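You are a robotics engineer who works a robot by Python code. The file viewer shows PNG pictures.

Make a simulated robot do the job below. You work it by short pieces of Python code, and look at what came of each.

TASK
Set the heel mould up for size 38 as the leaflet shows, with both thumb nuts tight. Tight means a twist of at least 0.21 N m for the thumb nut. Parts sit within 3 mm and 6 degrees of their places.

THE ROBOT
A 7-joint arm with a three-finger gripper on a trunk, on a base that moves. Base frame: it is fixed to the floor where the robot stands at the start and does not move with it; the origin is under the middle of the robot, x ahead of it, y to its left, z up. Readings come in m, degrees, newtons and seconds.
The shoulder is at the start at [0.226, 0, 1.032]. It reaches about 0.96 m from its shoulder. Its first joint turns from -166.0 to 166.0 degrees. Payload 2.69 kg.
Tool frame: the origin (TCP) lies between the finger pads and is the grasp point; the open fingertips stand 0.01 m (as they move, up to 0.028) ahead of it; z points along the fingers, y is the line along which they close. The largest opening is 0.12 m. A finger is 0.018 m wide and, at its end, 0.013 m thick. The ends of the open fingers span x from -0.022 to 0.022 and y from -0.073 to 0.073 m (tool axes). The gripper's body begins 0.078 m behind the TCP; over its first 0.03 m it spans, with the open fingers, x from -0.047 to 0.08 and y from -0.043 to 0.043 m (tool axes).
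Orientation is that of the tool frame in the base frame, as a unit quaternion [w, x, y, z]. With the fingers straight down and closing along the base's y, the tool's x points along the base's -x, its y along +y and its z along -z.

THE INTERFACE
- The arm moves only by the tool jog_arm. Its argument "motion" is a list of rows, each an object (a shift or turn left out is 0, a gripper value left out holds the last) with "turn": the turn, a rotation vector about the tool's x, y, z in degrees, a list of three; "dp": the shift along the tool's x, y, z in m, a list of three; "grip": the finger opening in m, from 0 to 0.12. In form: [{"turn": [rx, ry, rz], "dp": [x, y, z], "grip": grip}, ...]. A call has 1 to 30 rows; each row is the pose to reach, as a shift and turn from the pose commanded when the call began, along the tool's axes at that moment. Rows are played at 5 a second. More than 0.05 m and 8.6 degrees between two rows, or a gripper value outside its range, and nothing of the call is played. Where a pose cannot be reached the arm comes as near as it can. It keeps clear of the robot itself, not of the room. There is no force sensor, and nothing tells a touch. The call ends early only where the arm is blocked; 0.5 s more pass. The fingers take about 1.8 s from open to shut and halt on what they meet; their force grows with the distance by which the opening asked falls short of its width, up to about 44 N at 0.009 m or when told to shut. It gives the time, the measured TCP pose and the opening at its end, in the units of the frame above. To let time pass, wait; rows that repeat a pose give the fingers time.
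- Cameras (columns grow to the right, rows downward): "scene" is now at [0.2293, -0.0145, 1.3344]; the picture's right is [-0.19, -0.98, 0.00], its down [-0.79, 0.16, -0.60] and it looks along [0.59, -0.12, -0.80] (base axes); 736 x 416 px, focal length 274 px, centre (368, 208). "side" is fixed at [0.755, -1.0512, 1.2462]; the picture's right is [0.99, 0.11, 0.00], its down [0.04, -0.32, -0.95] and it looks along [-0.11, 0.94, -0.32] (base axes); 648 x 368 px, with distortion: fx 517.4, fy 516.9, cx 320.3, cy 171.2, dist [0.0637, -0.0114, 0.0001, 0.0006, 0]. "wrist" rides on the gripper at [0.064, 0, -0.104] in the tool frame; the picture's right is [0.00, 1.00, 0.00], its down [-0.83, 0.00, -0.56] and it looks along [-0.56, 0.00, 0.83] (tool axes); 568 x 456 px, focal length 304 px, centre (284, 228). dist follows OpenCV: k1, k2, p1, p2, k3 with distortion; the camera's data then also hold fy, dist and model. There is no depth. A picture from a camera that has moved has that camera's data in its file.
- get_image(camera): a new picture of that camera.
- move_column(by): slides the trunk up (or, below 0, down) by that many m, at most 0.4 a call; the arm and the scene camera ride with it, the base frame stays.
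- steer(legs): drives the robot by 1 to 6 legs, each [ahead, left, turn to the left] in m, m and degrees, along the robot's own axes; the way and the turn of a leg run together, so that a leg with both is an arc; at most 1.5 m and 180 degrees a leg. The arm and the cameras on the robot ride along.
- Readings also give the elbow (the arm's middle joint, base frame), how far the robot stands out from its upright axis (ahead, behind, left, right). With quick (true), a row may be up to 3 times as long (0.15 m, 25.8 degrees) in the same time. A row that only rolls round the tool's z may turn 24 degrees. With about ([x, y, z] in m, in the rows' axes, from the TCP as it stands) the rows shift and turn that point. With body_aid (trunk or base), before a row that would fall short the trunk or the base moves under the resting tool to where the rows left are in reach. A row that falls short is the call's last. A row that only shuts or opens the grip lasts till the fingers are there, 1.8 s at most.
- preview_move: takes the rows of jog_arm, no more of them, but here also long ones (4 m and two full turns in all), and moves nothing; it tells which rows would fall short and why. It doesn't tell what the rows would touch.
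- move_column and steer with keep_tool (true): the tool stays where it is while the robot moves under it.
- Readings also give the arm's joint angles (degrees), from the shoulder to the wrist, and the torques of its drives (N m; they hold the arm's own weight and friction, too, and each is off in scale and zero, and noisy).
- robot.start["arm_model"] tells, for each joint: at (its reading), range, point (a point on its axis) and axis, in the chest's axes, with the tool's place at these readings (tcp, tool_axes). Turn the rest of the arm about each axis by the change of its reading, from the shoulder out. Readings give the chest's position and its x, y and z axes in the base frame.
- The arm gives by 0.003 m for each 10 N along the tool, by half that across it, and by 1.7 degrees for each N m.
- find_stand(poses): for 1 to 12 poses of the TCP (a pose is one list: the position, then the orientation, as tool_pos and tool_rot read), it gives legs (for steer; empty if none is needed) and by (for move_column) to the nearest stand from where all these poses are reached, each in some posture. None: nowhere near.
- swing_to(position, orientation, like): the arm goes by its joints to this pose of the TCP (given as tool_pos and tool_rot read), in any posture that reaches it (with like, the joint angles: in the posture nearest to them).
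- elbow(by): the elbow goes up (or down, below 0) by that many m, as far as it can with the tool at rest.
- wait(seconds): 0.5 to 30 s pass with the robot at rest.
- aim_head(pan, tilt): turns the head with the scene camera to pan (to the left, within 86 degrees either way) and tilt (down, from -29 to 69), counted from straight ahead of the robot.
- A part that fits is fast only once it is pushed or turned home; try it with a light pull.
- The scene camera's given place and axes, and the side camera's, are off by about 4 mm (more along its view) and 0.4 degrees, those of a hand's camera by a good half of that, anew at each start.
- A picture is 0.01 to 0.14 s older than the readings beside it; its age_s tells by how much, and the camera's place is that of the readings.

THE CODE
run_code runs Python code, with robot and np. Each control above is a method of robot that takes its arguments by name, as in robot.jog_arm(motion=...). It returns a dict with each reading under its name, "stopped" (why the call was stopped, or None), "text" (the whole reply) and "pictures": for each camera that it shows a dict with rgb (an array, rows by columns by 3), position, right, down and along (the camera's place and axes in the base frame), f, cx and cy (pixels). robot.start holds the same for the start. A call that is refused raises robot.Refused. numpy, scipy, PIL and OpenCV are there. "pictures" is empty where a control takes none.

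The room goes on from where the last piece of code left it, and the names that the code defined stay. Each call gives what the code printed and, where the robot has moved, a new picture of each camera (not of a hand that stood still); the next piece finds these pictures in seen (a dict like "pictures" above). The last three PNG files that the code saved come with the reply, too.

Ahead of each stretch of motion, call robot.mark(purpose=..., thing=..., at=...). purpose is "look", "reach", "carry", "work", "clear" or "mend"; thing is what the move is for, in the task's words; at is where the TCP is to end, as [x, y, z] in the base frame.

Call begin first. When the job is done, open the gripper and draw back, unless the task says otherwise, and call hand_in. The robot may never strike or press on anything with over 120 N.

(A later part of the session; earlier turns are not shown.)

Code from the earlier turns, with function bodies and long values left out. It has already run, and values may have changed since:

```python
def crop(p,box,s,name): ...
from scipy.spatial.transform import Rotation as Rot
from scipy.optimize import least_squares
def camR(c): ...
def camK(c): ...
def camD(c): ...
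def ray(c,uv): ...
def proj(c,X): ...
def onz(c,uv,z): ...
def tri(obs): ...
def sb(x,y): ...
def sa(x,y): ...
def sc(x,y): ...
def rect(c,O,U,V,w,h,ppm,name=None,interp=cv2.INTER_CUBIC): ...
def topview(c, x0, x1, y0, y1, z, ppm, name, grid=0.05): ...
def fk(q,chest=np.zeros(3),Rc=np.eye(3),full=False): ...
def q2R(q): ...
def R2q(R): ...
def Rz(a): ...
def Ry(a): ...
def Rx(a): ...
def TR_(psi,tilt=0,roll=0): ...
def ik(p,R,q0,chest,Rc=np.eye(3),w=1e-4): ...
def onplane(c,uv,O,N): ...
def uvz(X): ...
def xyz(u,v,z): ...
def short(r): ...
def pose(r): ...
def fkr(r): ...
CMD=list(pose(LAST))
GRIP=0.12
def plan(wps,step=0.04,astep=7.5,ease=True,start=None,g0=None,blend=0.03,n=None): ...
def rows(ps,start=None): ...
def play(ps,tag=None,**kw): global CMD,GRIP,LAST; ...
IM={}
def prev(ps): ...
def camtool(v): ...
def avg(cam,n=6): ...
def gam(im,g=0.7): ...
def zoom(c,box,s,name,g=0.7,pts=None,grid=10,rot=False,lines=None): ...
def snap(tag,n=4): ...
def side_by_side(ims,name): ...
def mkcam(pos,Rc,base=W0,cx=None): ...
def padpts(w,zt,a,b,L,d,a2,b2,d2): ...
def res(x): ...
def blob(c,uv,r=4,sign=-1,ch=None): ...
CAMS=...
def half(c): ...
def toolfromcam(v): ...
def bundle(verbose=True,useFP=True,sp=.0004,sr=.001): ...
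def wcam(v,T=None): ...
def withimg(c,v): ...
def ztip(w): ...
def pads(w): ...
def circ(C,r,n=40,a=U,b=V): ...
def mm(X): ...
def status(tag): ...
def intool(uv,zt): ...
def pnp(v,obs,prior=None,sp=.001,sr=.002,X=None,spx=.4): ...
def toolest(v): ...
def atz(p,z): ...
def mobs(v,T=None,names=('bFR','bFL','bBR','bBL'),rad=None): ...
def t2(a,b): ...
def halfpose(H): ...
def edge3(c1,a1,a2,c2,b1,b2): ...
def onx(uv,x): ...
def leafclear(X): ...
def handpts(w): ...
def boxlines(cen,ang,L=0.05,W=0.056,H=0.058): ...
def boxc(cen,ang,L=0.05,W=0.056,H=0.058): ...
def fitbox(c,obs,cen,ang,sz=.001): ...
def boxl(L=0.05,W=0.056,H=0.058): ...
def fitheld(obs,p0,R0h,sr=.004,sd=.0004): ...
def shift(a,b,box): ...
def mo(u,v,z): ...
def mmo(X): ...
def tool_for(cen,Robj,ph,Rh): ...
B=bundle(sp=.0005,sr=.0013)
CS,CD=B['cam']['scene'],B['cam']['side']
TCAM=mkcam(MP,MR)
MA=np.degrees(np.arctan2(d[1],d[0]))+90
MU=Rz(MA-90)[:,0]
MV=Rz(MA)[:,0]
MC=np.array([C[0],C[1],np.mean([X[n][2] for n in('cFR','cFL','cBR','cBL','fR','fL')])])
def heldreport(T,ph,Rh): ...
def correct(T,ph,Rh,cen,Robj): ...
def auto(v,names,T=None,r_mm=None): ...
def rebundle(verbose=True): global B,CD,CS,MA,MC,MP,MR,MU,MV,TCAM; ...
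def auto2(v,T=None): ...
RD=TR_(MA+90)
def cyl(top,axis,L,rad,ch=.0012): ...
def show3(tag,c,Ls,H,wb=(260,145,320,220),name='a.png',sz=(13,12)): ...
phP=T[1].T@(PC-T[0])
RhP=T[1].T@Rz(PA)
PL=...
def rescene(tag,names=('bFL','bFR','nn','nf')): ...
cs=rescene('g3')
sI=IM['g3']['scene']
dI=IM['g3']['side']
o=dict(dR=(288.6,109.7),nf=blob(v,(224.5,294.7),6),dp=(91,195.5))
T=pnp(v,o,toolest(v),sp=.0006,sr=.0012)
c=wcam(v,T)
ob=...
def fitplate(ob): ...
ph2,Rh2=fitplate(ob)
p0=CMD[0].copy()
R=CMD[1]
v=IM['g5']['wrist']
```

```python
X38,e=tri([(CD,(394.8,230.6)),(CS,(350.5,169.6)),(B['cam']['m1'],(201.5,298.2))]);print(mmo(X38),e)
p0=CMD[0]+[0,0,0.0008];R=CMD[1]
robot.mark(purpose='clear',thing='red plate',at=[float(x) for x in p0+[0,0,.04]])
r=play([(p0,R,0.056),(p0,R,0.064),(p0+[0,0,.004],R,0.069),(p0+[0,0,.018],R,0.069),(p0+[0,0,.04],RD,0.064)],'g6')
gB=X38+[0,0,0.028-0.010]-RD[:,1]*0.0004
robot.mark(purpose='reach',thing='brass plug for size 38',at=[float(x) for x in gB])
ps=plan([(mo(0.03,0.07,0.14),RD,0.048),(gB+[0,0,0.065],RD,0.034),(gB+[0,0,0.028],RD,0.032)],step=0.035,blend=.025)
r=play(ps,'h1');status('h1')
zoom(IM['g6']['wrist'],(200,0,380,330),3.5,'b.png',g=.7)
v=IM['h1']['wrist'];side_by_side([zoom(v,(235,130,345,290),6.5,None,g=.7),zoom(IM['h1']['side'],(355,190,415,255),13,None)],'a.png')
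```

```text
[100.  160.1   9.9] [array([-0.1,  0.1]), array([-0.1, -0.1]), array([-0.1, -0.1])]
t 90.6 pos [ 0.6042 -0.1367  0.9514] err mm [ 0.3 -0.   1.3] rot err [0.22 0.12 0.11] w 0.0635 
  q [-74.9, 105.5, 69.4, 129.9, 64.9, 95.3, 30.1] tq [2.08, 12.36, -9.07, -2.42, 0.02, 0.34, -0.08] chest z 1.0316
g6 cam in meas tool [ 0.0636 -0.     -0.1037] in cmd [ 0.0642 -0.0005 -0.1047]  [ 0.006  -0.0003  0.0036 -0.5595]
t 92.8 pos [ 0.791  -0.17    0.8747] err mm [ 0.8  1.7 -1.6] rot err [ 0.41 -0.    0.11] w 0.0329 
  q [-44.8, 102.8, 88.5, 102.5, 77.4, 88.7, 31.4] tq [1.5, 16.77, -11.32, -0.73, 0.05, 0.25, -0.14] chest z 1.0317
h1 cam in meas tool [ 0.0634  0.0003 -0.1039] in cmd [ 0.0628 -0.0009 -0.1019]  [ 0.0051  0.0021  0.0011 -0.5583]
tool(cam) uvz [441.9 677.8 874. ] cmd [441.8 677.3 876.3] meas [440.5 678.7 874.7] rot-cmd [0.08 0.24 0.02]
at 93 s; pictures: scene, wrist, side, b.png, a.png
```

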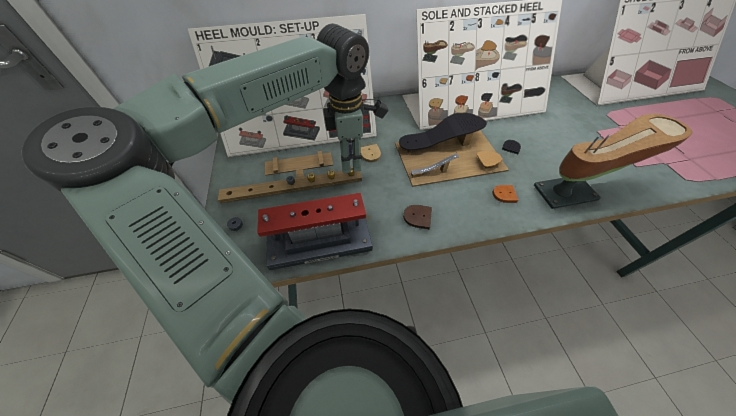

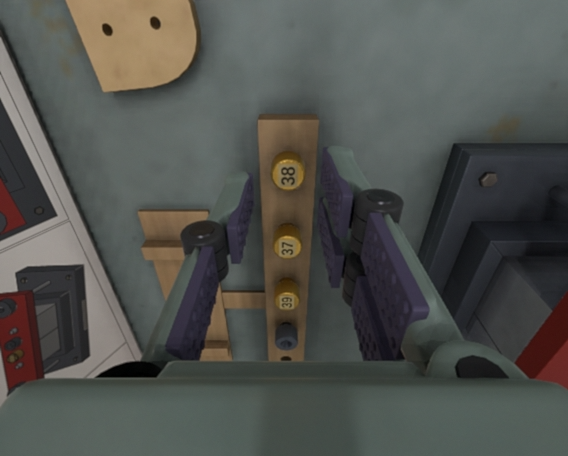

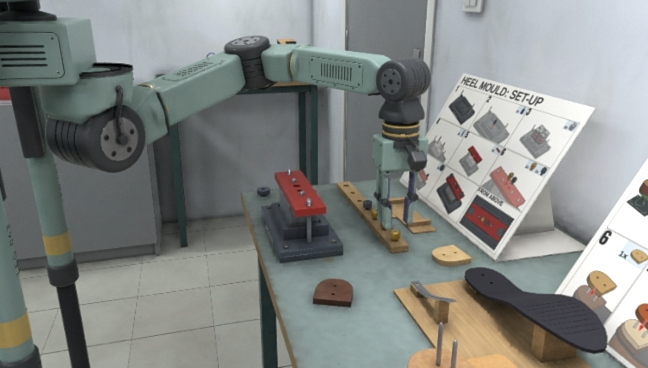

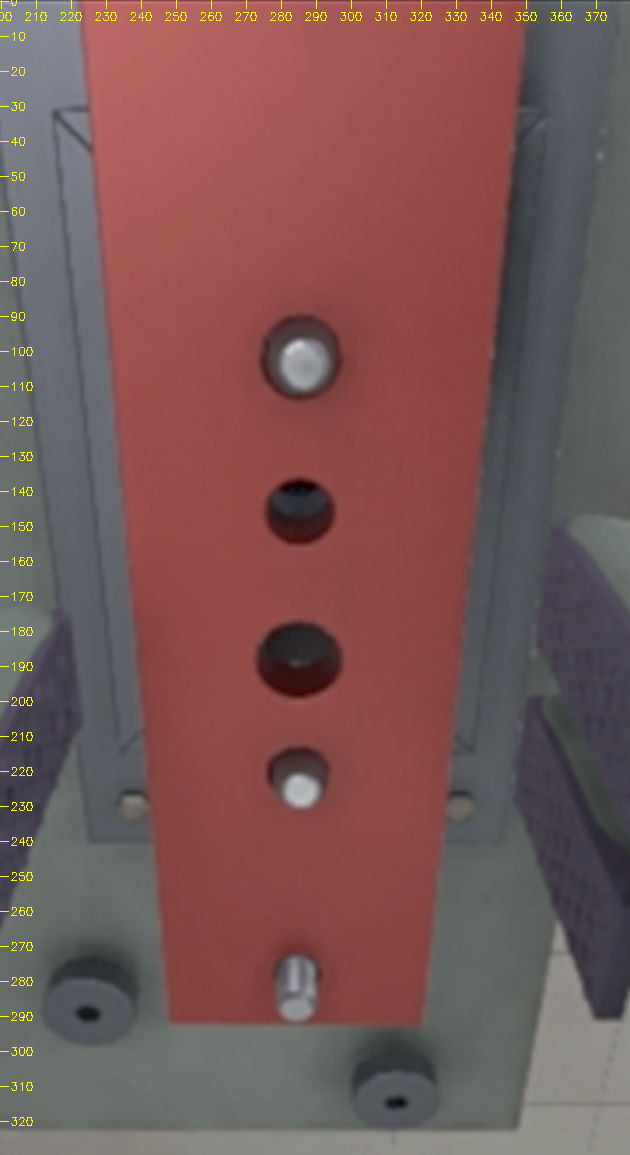

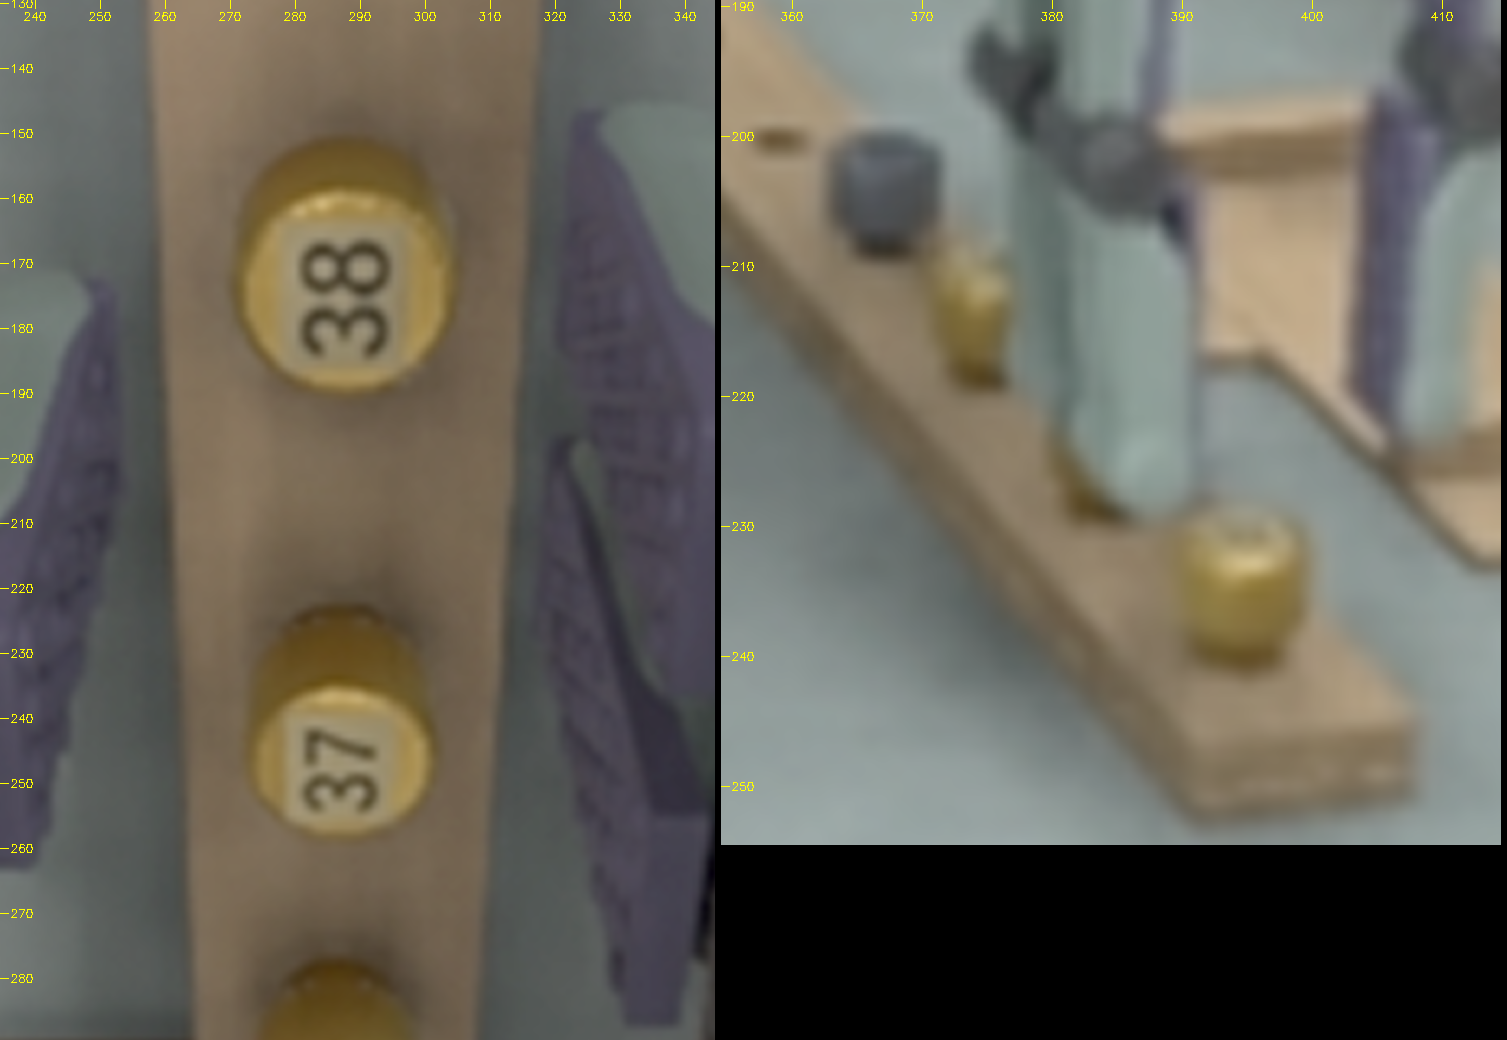

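```python
o=dict(be1=blob(v,(155,23),11),be2=blob(v,(107,29),11),rFR=(318,119.5),rBR=(258,119.3),dp=(286,343),bBR=blob(v,(489,179),10,1,0));o.pop('rFR');o.pop('rBR');o.pop('dp')
T=pnp(v,o,toolest(v),sp=.0006,sr=.0012)
dt=T[1].T@(onz(wcam(v,T),(287.8,174.3),X38[2])-T[0]);print(dt*1e3)
resid=T[0]-CMD[0];print(mm(resid))
g=CMD[0]+T[1]@(dt-[0,0.0004,0.0175])+0.3*resid*[1,1,0];R=CMD[1]
ps=[(g+[0,0,z],R,w_) for z,w_ in((0.021,.032),(0.011,.031),(0.003,.029),(0,.027),(0,.021),(0,.015),(0,.012),(0,.012),(0,.012))]
r=play(ps,'h2');status('h2')
v=IM['h2']['wrist'];zoom(v,(235,140,345,240),8,'a.png',g=.7);
```

```text
pnp [441.9 677.8 876. ] d [ 0.5 -0.1  1. ] drot [-0.03 -0.01 -0.12] res [ 0.2 -0.2 -0.2 -0.4 -0.   0.7]
[ 0.3242  0.8896 45.6634]
[ 0.2  0.5 -0.3]
t 95.2 pos [ 0.7905 -0.1719  0.8488] err mm [0.5 0.2 0.6] rot err [ 0.19 -0.13  0.02] w 0.0188 
  q [-44.7, 100.9, 91.0, 103.5, 79.8, 86.6, 30.7] tq [1.68, 17.02, -11.33, -0.85, 0.03, 0.34, -0.1] chest z 1.0316
h2 cam in meas tool [ 0.0628  0.0001 -0.1038] in cmd [ 0.0631 -0.     -0.1043]  [ 0.0049  0.0025  0.0007 -0.5585]
tool(cam) uvz [442.4 676.7 848.3] cmd [442.  677.  848.2] meas [442.1 677.5 848.8] rot-cmd [0.1  0.25 0.01]
at 95 s; pictures: scene, wrist, side, a.png
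```

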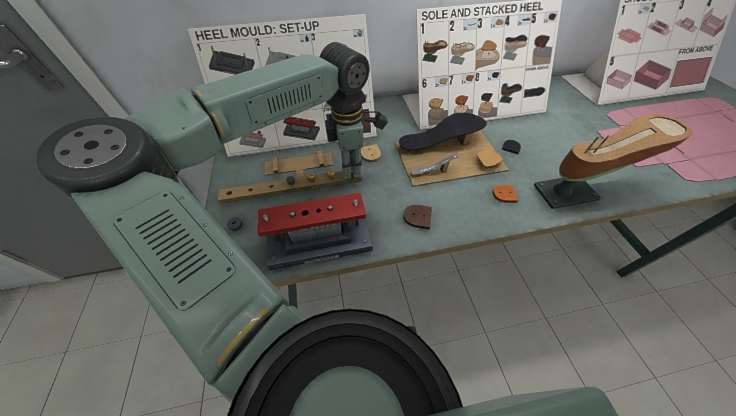

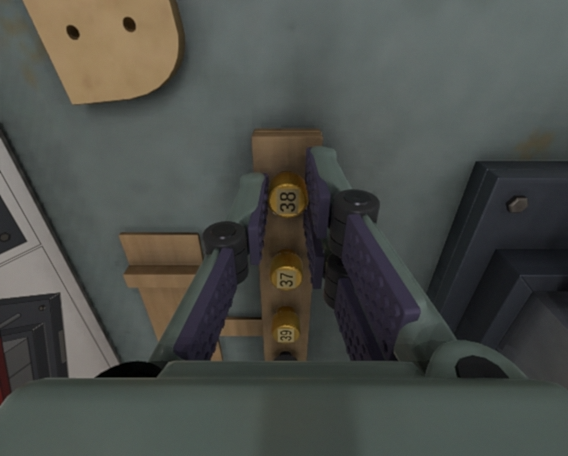

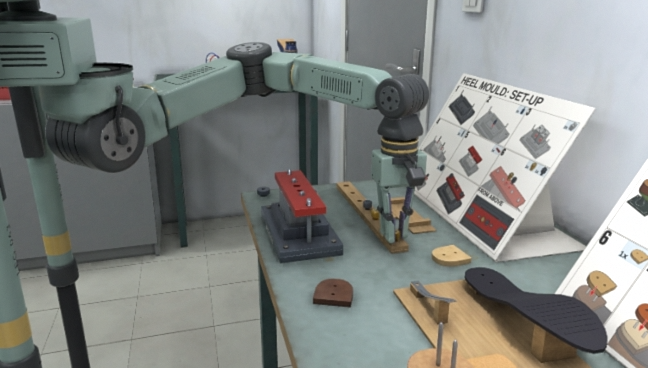

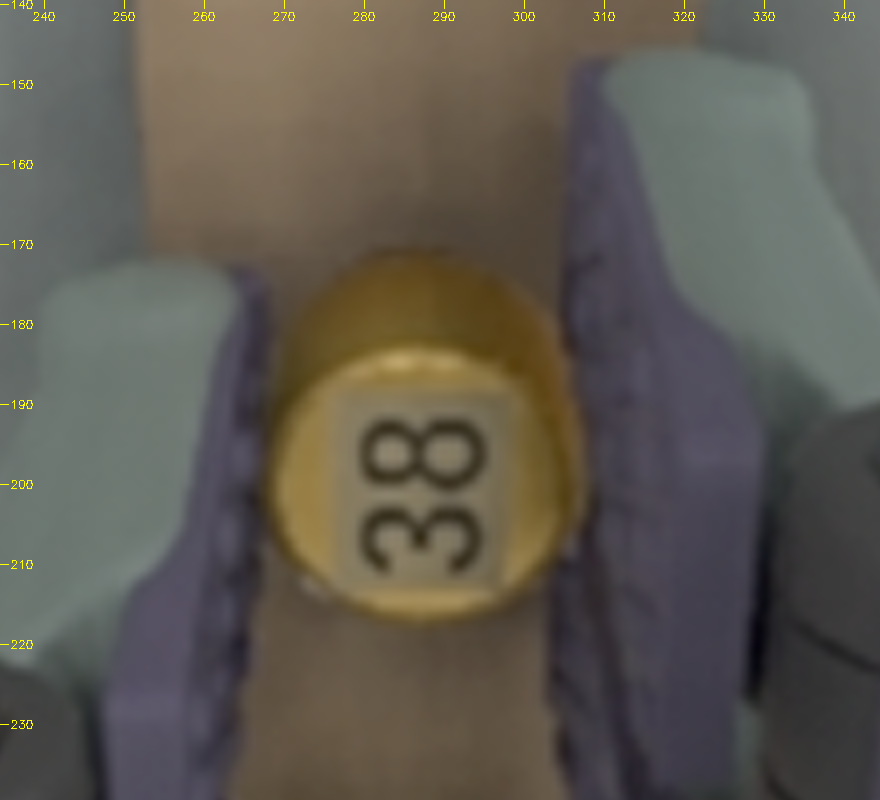

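```python
v6=IM['g6']['wrist'];o=dict(bBL=(237.5,229.6),bFL=(331,230),cBL=(224.8,240),cFL=(343,240.5),sL=(284.3,287.7),oBR=(215,31),oFR=(356.5,32),**auto(v6,['nn','nf']))
T6=pnp(v6,o,toolest(v6),sp=.0006,sr=.0012);c6=wcam(v6,T6);ZP=MC[2]+0.0728
H3=onz(c6,(285,187.9),ZP);H4=onz(c6,(285.1,145.5),ZP);print(mmo(H3),mmo(H4),[mmo(onz(c6,q,ZP)) for q in[(247.8,292),(320.7,292.5),(223.5,5),(349.3,5)]])
btop=intool((287.3,200.3),0.018);print(btop)
p0=CMD[0].copy();R=RD
tg=H3+[0,0,0.0437+0.008]-R@[btop[0],btop[1],0]
robot.mark(purpose='carry',thing='brass plug for size 38',at=[float(x) for x in tg])
ps=[(p0+[0,0,z],R,GRIP) for z in(0.004,0.011,0.024)]
ps+=plan([(p0+[0,0,0.075]-MV*.005,R),(mo(0.035,0.08,0.152),R),(tg+[0,0,0.022],R),(tg,R)],step=0.033,start=ps[-1][:2],blend=0.022)
r=play(ps,'h3');status('h3')
v=IM['h3']['wrist'];side_by_side([zoom(v,(240,60,335,290),4.5,None,g=.7),zoom(IM['h3']['side'],(278,155,322,205),18,None)],'a.png')
```

```text
pnp [343.2 515.5 950.6] d [ 0.  -0.1 -0.2] drot [-0.02  0.02  0.03] res [ 0.2  0.4 -0.   0.4  0.1  0.   0.2 -0.2 -0.2 -0.3  0.1  0.1 -0.2 -0.2 -0.   0.  -0.  -0.2]
[-13.9  -0.   72.8] [12.3  0.1 72.8] [array([-102.7,   28. ,   72.8]), array([-103. ,  -28. ,   72.8]), array([75.1, 27.6, 72.8]), array([ 75.3, -27.6,  72.8])]
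[-0.0006  0.0004  0.018 ]
t 98.2 pos [ 0.5991 -0.1237  0.9447] err mm [-0.8  0.7 -0.2] rot err [ 0.19 -0.13  0.02] w 0.0188 
  q [-76.7, 104.6, 70.1, 130.0, 66.3, 95.3, 32.1] tq [1.93, 12.01, -9.6, -2.72, 0.04, 0.3, -0.09] chest z 1.0316
h3 cam in meas tool [ 0.0659 -0.002  -0.1041] in cmd [ 0.0652 -0.0012 -0.1038]  [ 0.0041  0.0029 -0.0001 -0.5592]
tool(cam) uvz [332.2 517.2 944.6] cmd [329.8 516.3 944.9] meas [328.9 515.8 944.7] rot-cmd [ 0.12  0.29 -0.04]
at 98 s; pictures: scene, wrist, side, a.png
```

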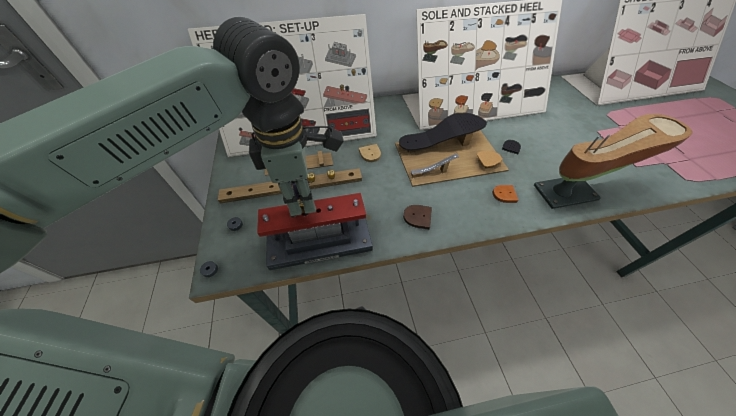

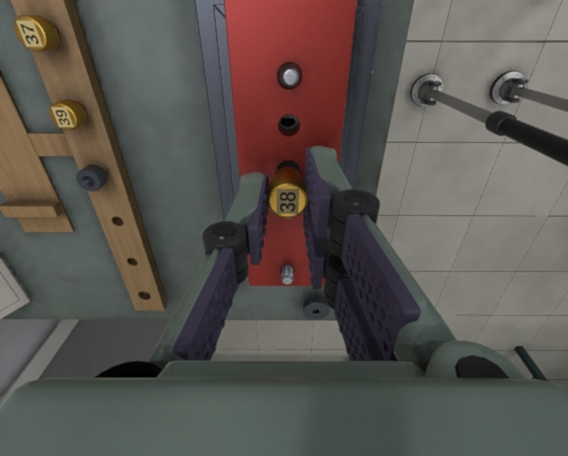

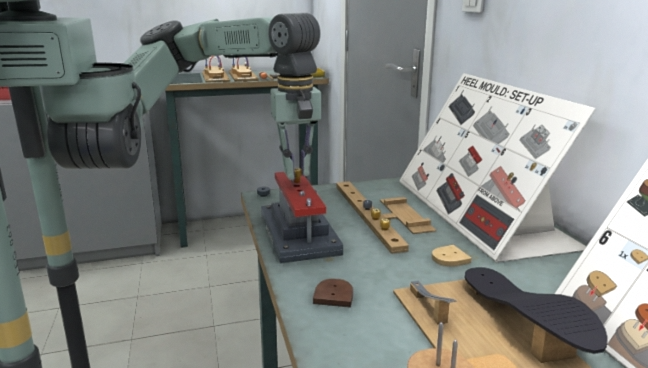

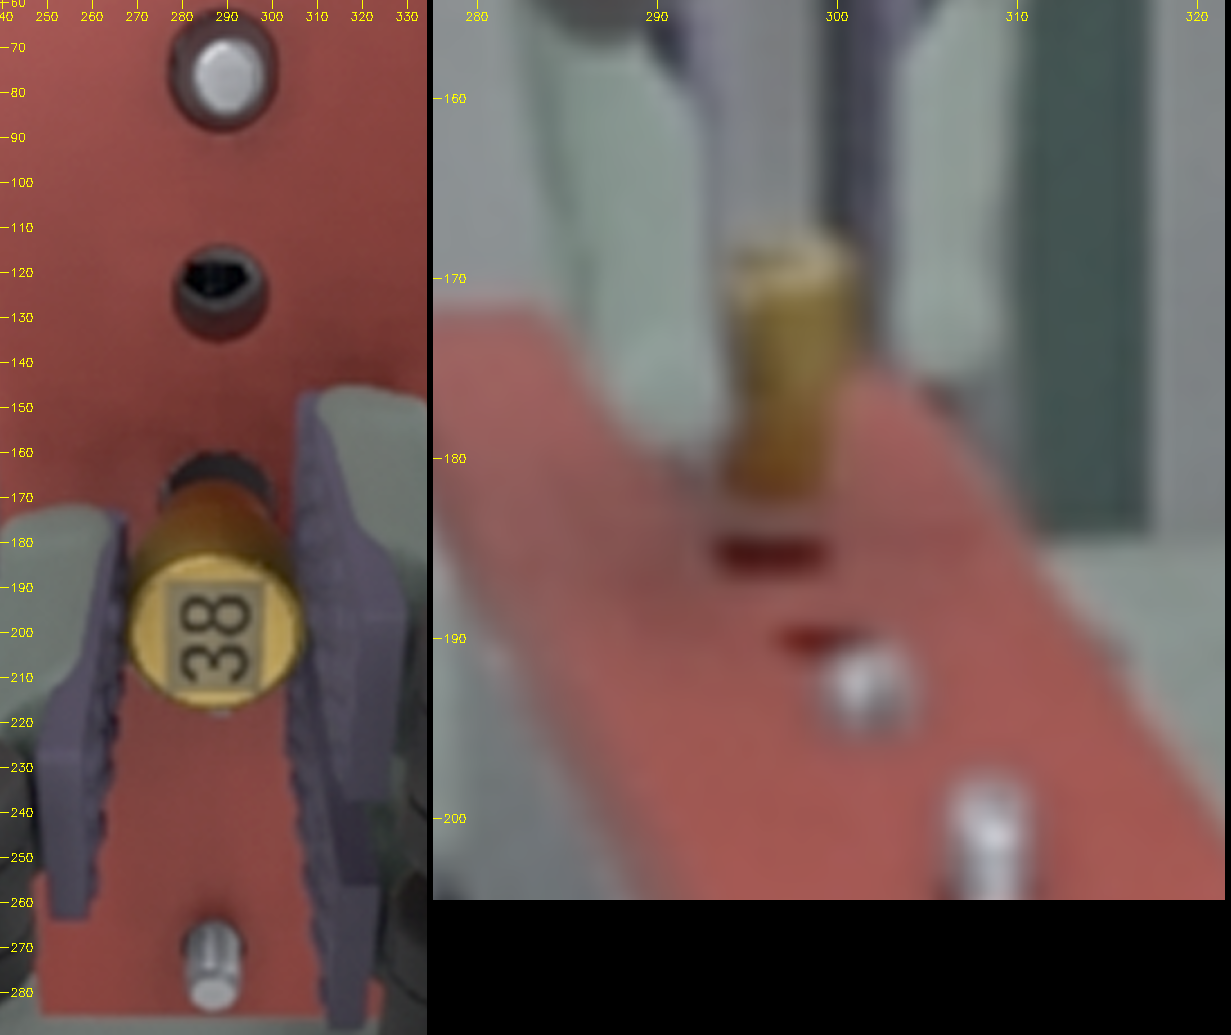

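```python
B['X']['H4']=H4;B['X']['H5']=onz(c6,(285.6,101.6),ZP);B['X']['PBL']=onz(c6,(247.8,292),ZP)
o=dict(H4=(288.5,124.7),H5=(289.1,75.3),sL=(286.8,280.3),PBL=(248.5,285.3),**auto(v,['nn','rh']))
T=pnp(v,o,toolest(v),sp=.0006,sr=.0012);c=wcam(v,T)
btop=intool((287.4,200),0.018);top=T[0]+T[1]@btop;print(mmo(top),mmo(top+T[1][:,2]*.026),mmo(H3))
CS0=CS;CS=rescene('h3')
Ls=cyl(top,T[1][:,2],0.014,.0094,.001)[:2]+cyl(top,T[1][:,2],0.026,.0067,.001)[1:]
show3('h3',c,Ls,circ(H3,.0074),wb=(255,145,320,225));CS=CS0
```

```text
pnp [330.2 516.9 944.7] d [-0.1  0.5 -0.1] drot [-0.    0.02 -0.01] res [-0.1  0.1  0.  -0.   0.1 -0.3 -0.1  0.1 -0.   0.3  0.1 -0.1]
[-13.3   0.6 106.3] [-13.4   0.6  80.3] [-13.9  -0.   72.8]
scene shift [ 0.23 -0.61]
at 98 s; pictures: a.png
```

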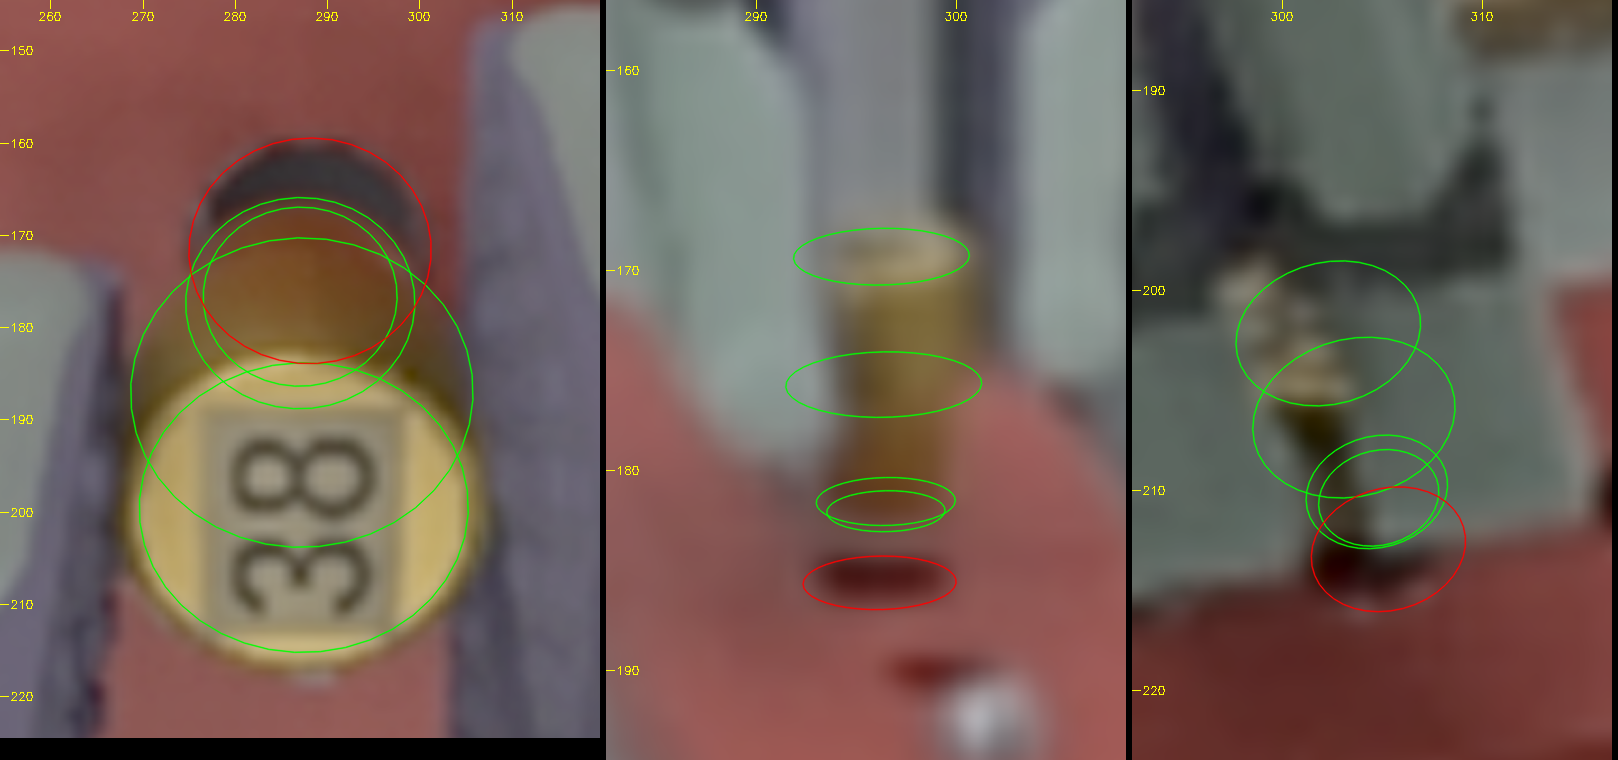

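```python
p0=CMD[0]-MU*0.0005-MV*0.0004;R=CMD[1]
robot.mark(purpose='carry',thing='brass plug for size 38',at=[float(x) for x in p0-[0,0,.02]])
r=play([(p0-[0,0,z],R,GRIP) for z in(0.003,0.006,0.008,0.011,0.015,0.018,0.020)],'h4');status('h4')
v=IM['h4']['wrist'];print(shift(IM['h3']['wrist'],v,(275,187,300,214)))
side_by_side([zoom(v,(240,60,335,310),4.,None,g=.7),zoom(IM['h4']['side'],(278,160,322,210),18,None)],'a.png')
```

```text
t 100.1 pos [ 0.5987 -0.1244  0.9255] err mm [-0.6 -0.3  0.6] rot err [ 0.19 -0.13  0.02] w 0.0188 
  q [-76.8, 103.3, 72.6, 131.5, 68.8, 93.8, 31.7] tq [2.0, 12.25, -9.39, -2.59, 0.02, 0.28, -0.07] chest z 1.0316
h4 cam in meas tool [ 0.0637 -0.0012 -0.1038] in cmd [ 0.064  -0.0002 -0.1043]  [ 0.0044  0.0047 -0.0014 -0.5589]
tool(cam) uvz [330.6 516.  925.1] cmd [329.3 515.9 924.9] meas [329.4 515.2 925.5] rot-cmd [ 0.22  0.28 -0.02]
(array([0.01, 0.01], dtype=float32), 0.999)
at 100 s; pictures: scene, wrist, side, a.png
```

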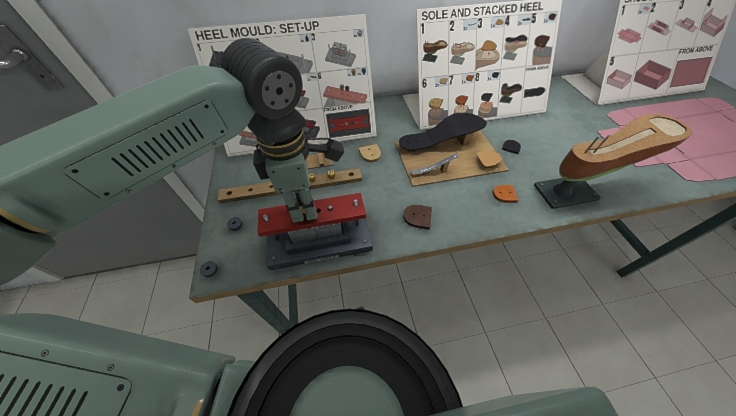

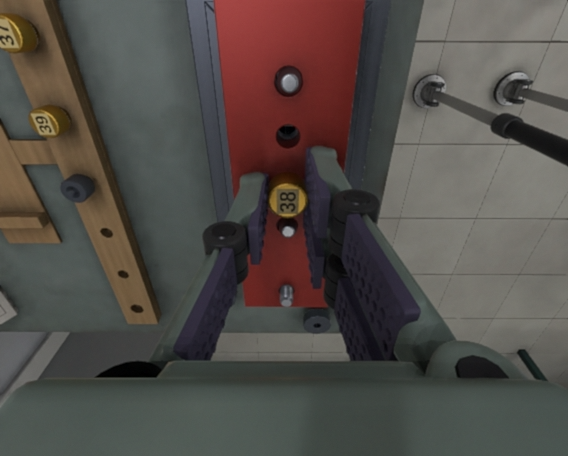

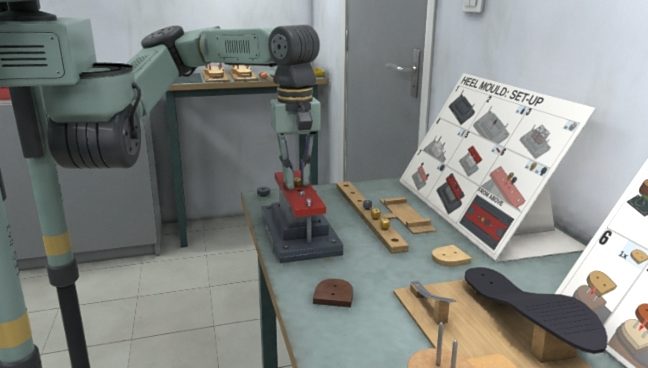

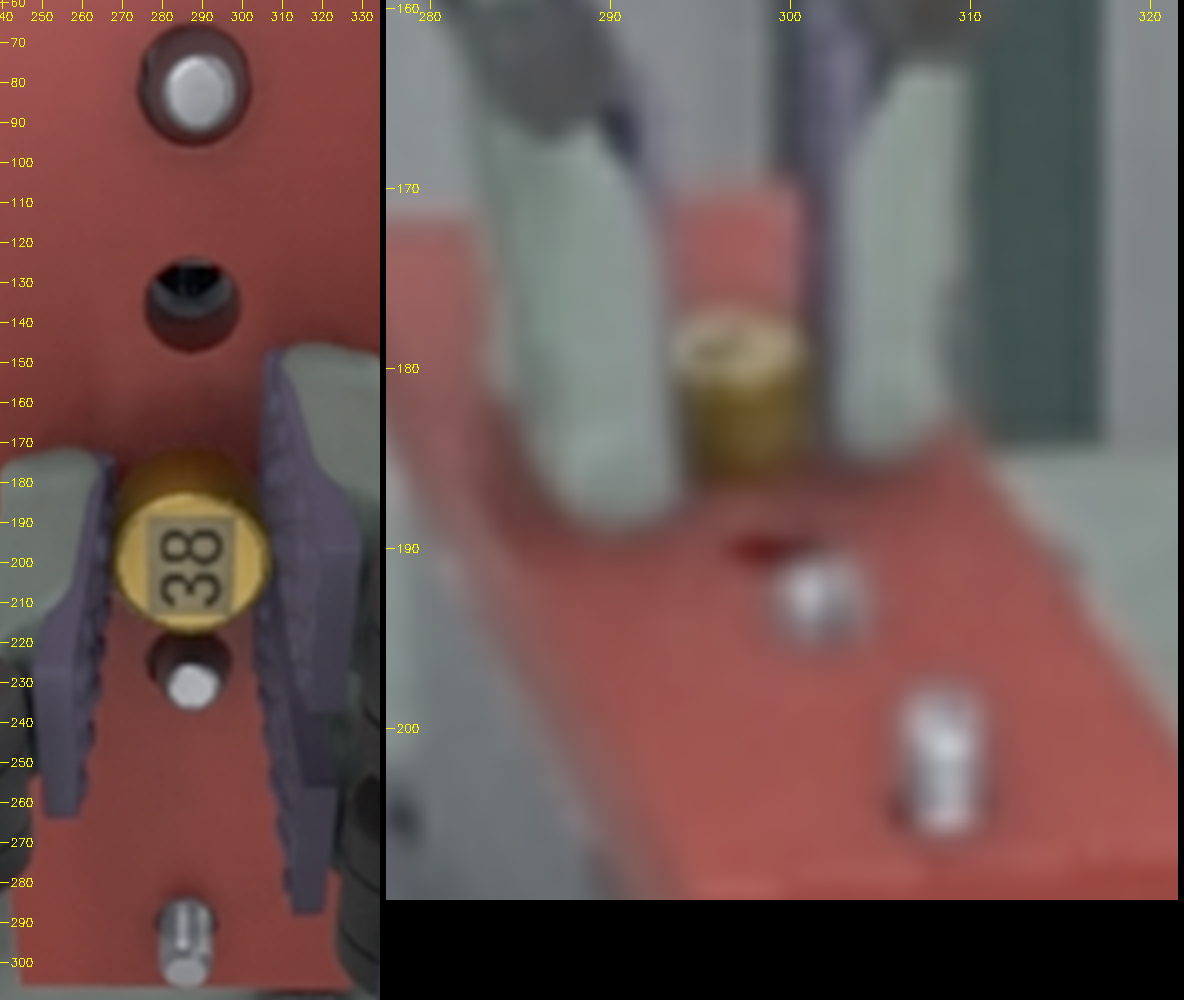

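```python
p0=CMD[0]-[0,0,0.001];R=CMD[1]
robot.mark(purpose='clear',thing='brass plug for size 38',at=[float(x) for x in p0+[0,0,.035]])
r=play([(p0,R,GRIP),(p0,R,0.017),(p0,R,0.025),(p0+[0,0,.004],R,0.030),(p0+[0,0,.018],R,0.031),(p0+[0,0,.036],R,0.031)],'h5')
RK=TR_(MA+90+8);XD=B['X']['dp'];gK=XD+[0,0,0.028-0.009]-RK[:,1]*0.0004
robot.mark(purpose='reach',thing='dark plug',at=[float(x) for x in gK])
ps=plan([(mo(-0.03,0.075,0.14),TR_(MA+94),0.031),(gK+[0,0,0.065],RK,0.032),(gK+[0,0,0.028],RK,0.032)],step=0.035,blend=.025)
r=play(ps,'k1');status('k1')
zoom(IM['h5']['wrist'],(230,40,345,290),4.5,'b.png',g=.7)
v=IM['k1']['wrist'];zoom(v,(235,130,345,230),9,'a.png',g=.55);
```

```text
t 101.9 pos [ 0.5995 -0.1244  0.9603] err mm [ 0.2 -0.3  0.4] rot err [ 0.12 -0.22  0.02] w 0.0303 
  q [-76.8, 105.4, 68.0, 129.1, 64.4, 96.5, 32.3] tq [2.22, 12.58, -8.8, -3.0, -0.01, 0.35, -0.13] chest z 1.0316
h5 cam in meas tool [ 0.0651 -0.0001 -0.1031] in cmd [ 0.0655  0.0003 -0.1035]  [ 0.0051  0.0029  0.0004 -0.5582]
t 104.0 pos [ 0.7362 -0.0304  0.8773] err mm [0.4 1.6 0.3] rot err [ 0.12  0.2  -0.1 ] w 0.0321 
  q [-61.7, 100.2, 86.3, 102.1, 79.3, 91.5, 40.4] tq [1.61, 17.1, -11.32, -0.28, -0.01, 0.25, -0.16] chest z 1.0316
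k1 cam in meas tool [ 0.0647  0.001  -0.1033] in cmd [ 0.0638 -0.0003 -0.1034]  [ 0.0043 -0.0017  0.0038 -0.558 ]
tool(cam) uvz [293.1 675.9 876.2] cmd [291.8 676.2 877. ] meas [290.5 677.2 877.3] rot-cmd [-0.17  0.19 -0.03]
at 104 s; pictures: scene, wrist, side, b.png, a.png
```

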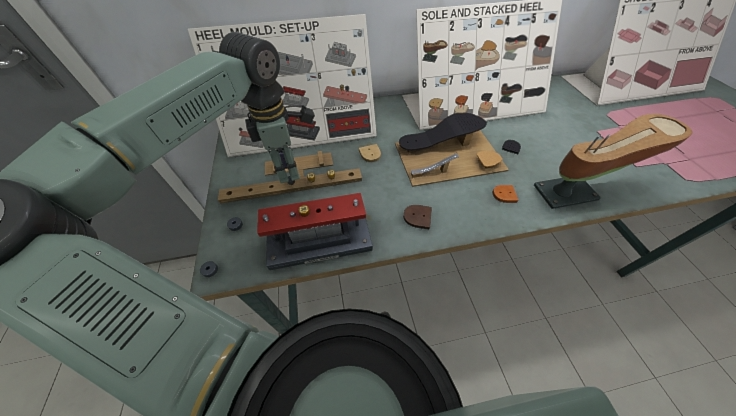

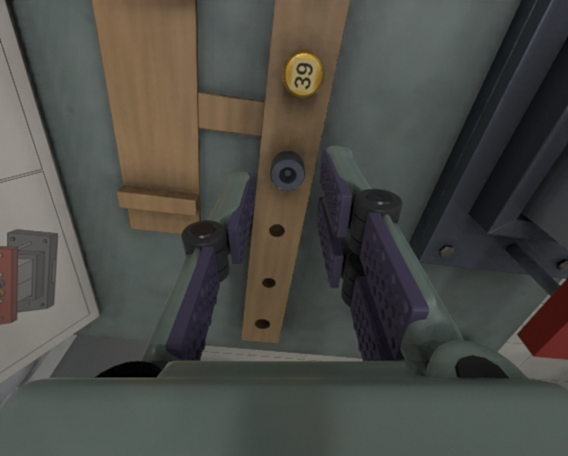

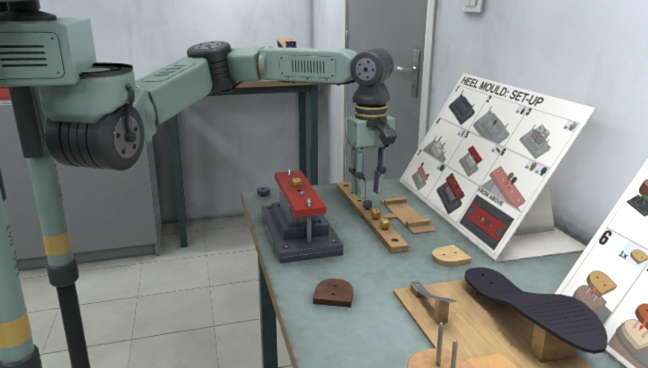

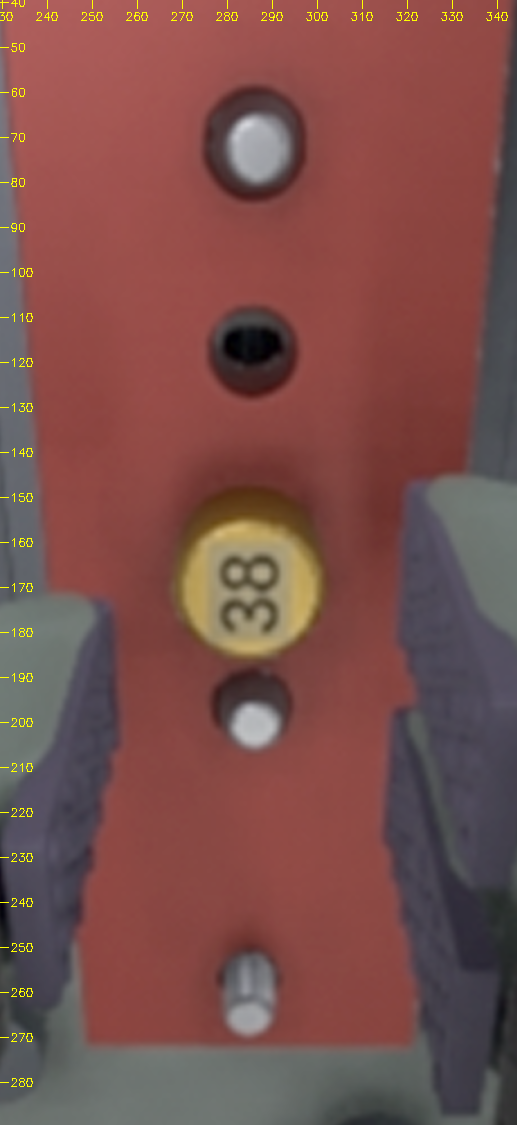

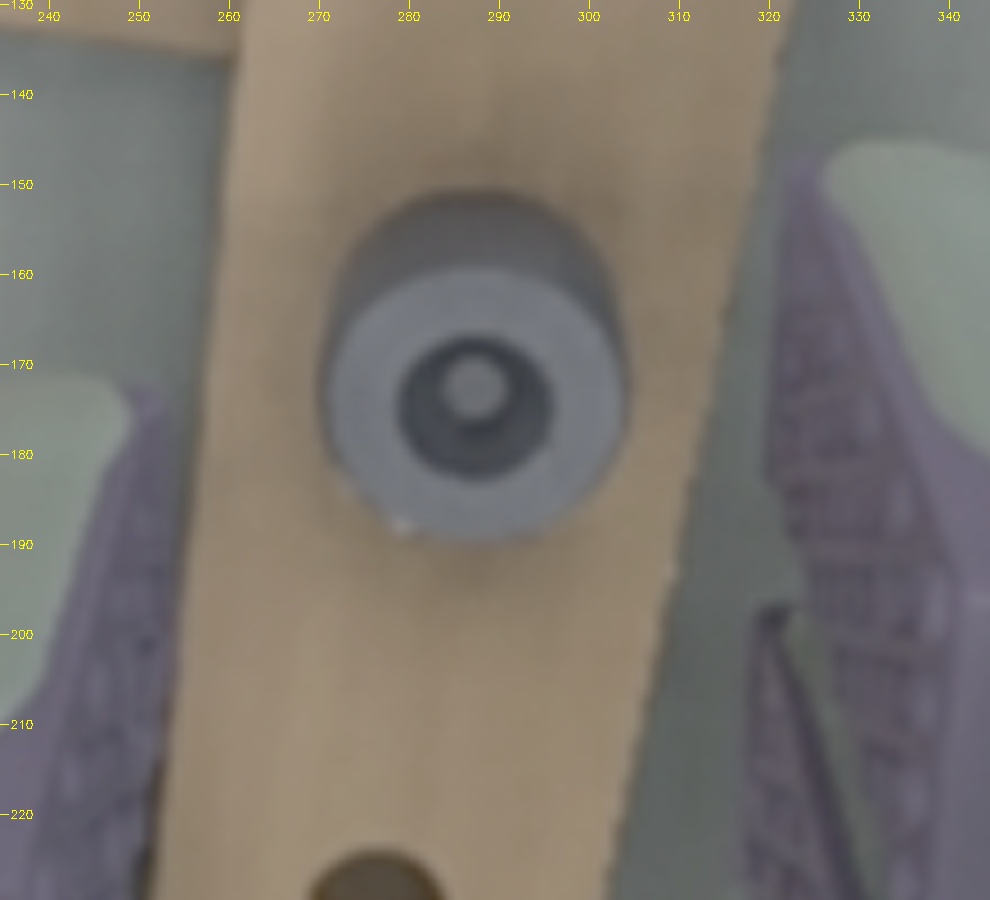

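```python
T=pnp(v,dict(dp=(287.3,174.8),**auto(v,['rh','bBL'])),toolest(v),sp=.0006,sr=.0012)
dt=T[1].T@(onz(wcam(v,T),(287.3,174.8),XD[2])-T[0]);print(dt*1e3);resid=T[0]-CMD[0]
g=CMD[0]+T[1]@(dt-[0,0.0004,0.019])+0.3*resid*[1,1,0];R=CMD[1]
ps=[(g+[0,0,z],R,w_) for z,w_ in((0.021,.032),(0.011,.031),(0.003,.029),(0,.027),(0,.021),(0,.015),(0,.012),(0,.012),(0,.012))]
r=play(ps,'k2');status('k2')
if 0.016<r['width']<0.021:
    p0=CMD[0].copy();R=RK
    tg=H4+[0,0,0.0455+0.008]-R@[0,0.0004,0]
    robot.mark(purpose='carry',thing='dark plug',at=[float(x) for x in tg])
    ps=[(p0+[0,0,z],R,GRIP) for z in(0.004,0.011,0.024)]
    ps+=plan([(p0+[0,0,0.075]-MV*.005,R),(mo(-0.01,0.08,0.152),R),(tg+[0,0,0.022],R),(tg,R)],step=0.033,start=ps[-1][:2],blend=0.022)
    r=play(ps,'k3');status('k3')
    v=IM['k3']['wrist'];side_by_side([zoom(v,(235,90,335,330),4.3,None,g=.6),zoom(IM['k3']['side'],(278,160,322,210),18,None)],'a.png')
```

```text
pnp [292.1 676.7 876.8] d [ 0.3  0.3 -0. ] drot [-0.02 -0.01 -0.07] res [ 0.2 -0.4 -0.3 -0.3 -0.1  0.6]
[-0.4779  0.633  46.7964]
t 106.6 pos [ 0.7355 -0.0309  0.8494] err mm [0.  0.8 0.2] rot err [ 0.21  0.14 -0.1 ] w 0.019 
  q [-61.9, 98.3, 88.8, 103.0, 81.8, 89.5, 40.1] tq [1.8, 17.19, -11.18, -0.53, -0.03, 0.33, -0.11] chest z 1.0316
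k2 cam in meas tool [ 0.0631 -0.0003 -0.1028] in cmd [ 0.0629 -0.0006 -0.1027]  [ 0.0043 -0.0015  0.0037 -0.5594]
tool(cam) uvz [291.5 675.9 847.8] cmd [291.4 676.  849.2] meas [290.7 676.3 849.4] rot-cmd [-0.17  0.29 -0.02]
t 109.6 pos [ 0.6092 -0.1483  0.9459] err mm [-0.1 -0.2 -0.8] rot err [ 0.21  0.14 -0.1 ] w 0.019 
  q [-73.4, 106.9, 70.6, 130.3, 64.7, 93.3, 20.7] tq [2.0, 11.37, -8.93, -2.73, 0.09, 0.28, -0.12] chest z 1.0316
k3 cam in meas tool [ 0.0635  0.0003 -0.1031] in cmd [ 0.0641  0.0005 -0.102 ]  [ 0.0035 -0.001   0.0028 -0.5595]
tool(cam) uvz [356.7 515.7 944.6] cmd [355.3 516.6 946.7] meas [355.5 516.5 945.9] rot-cmd [-0.15  0.3  -0.07]
at 110 s; pictures: scene, wrist, side, a.png
```

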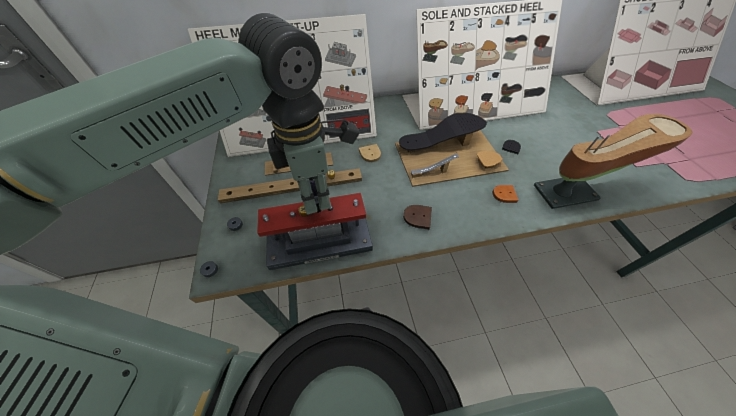

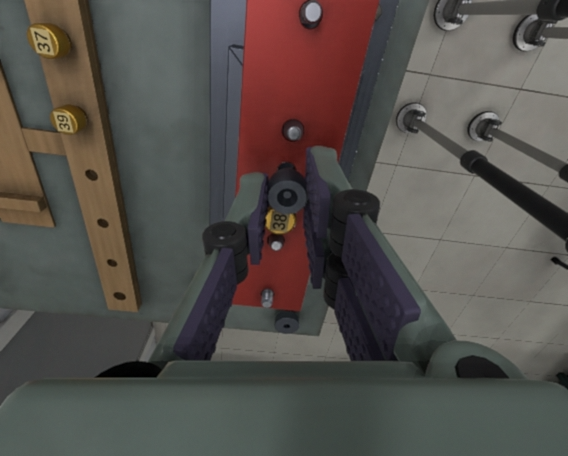

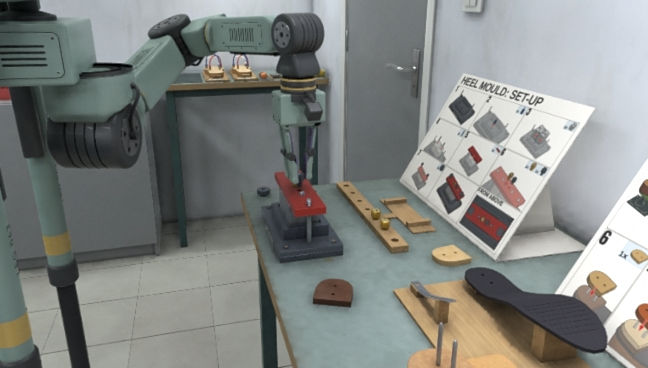

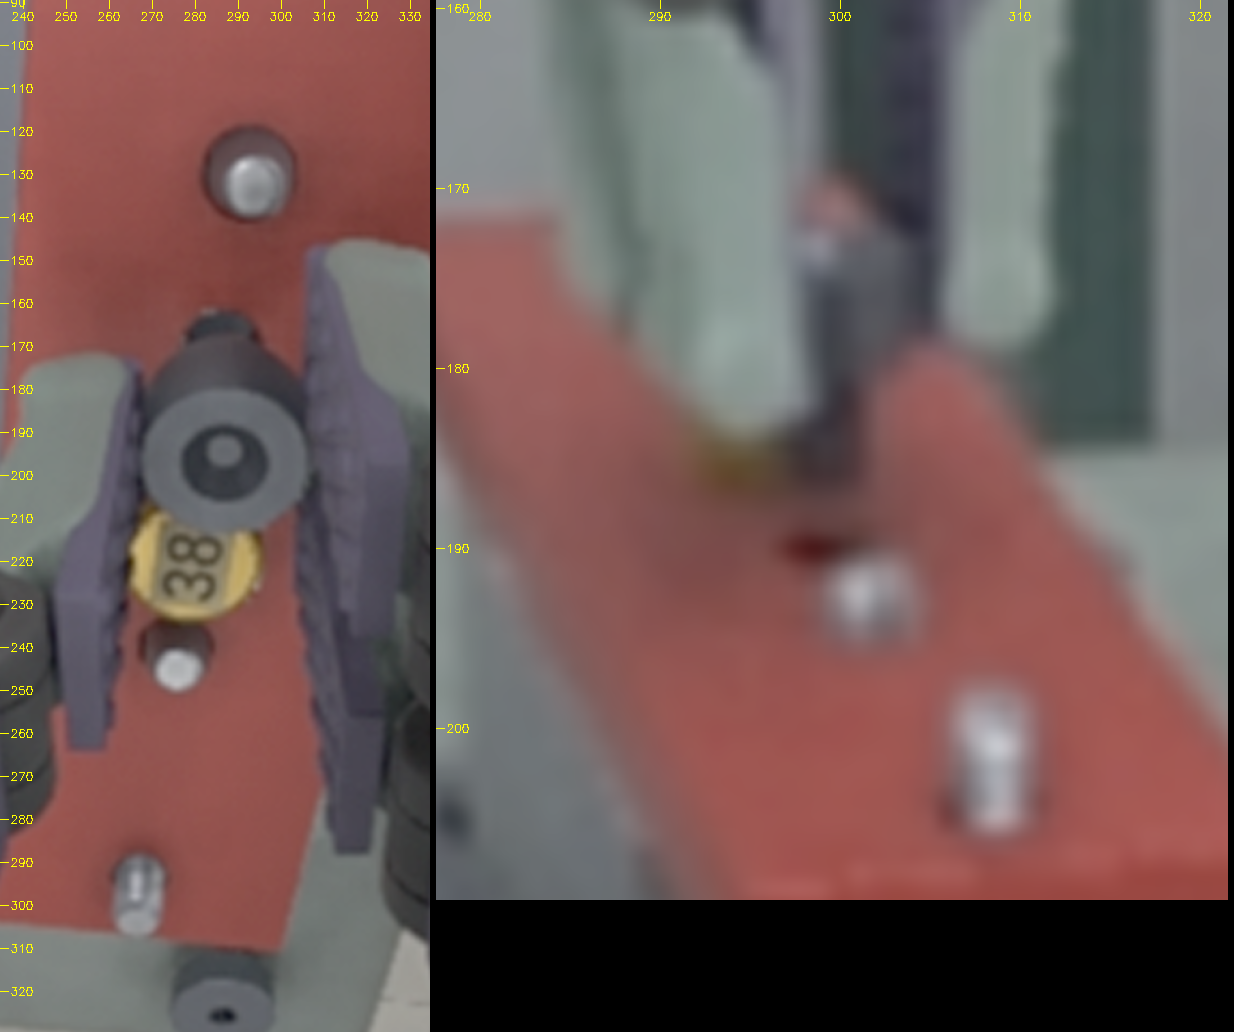

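```python
B['X']['PFL']=onz(c6,(320.7,292.5),ZP)
o=dict(H5=(292.6,129.7),sL=(266.2,303.7),PFL=(300,310.5),sR=blob(v,(313,12),11,1),**auto(v,['nn','rh']))
T=pnp(v,o,toolest(v),sp=.0006,sr=.0012);c=wcam(v,T)
ktop=intool((286.9,197),0.019);top=T[0]+T[1]@ktop;print(ktop,mmo(top),mmo(top+T[1][:,2]*.026),mmo(H4))
print('pad corners',[mmo(T[0]+T[1]@q) for q in pads(.019)[[4,9]]])
CS0=CS;CS=rescene('k3')
Ls=cyl(top,T[1][:,2],0.014,.0094,.001)[:2]+cyl(top,T[1][:,2],0.026,.0047,.001)[1:]
show3('k3',c,Ls,circ(H4,.0054),wb=(255,145,320,225));CS=CS0
```

```text
pnp [355.9 516.3 946. ] d [ 0.  -0.   0.3] drot [-0.02 -0.   -0.03] res [-0.2 -0.1 -0.1  0.1  0.2  0.2  0.1  0.  -0.1  0.1  0.  -0.3]
[0.0006 0.0002 0.019 ] [ 13.4  -0.  106.6] [13.3 -0.1 80.6] [12.3  0.1 72.8]
pad corners [array([35.4, -6.4, 97.9]), array([ -7.4, -12.4,  98. ])]
scene shift [ 0.23 -0.59]
at 110 s; pictures: a.png
```

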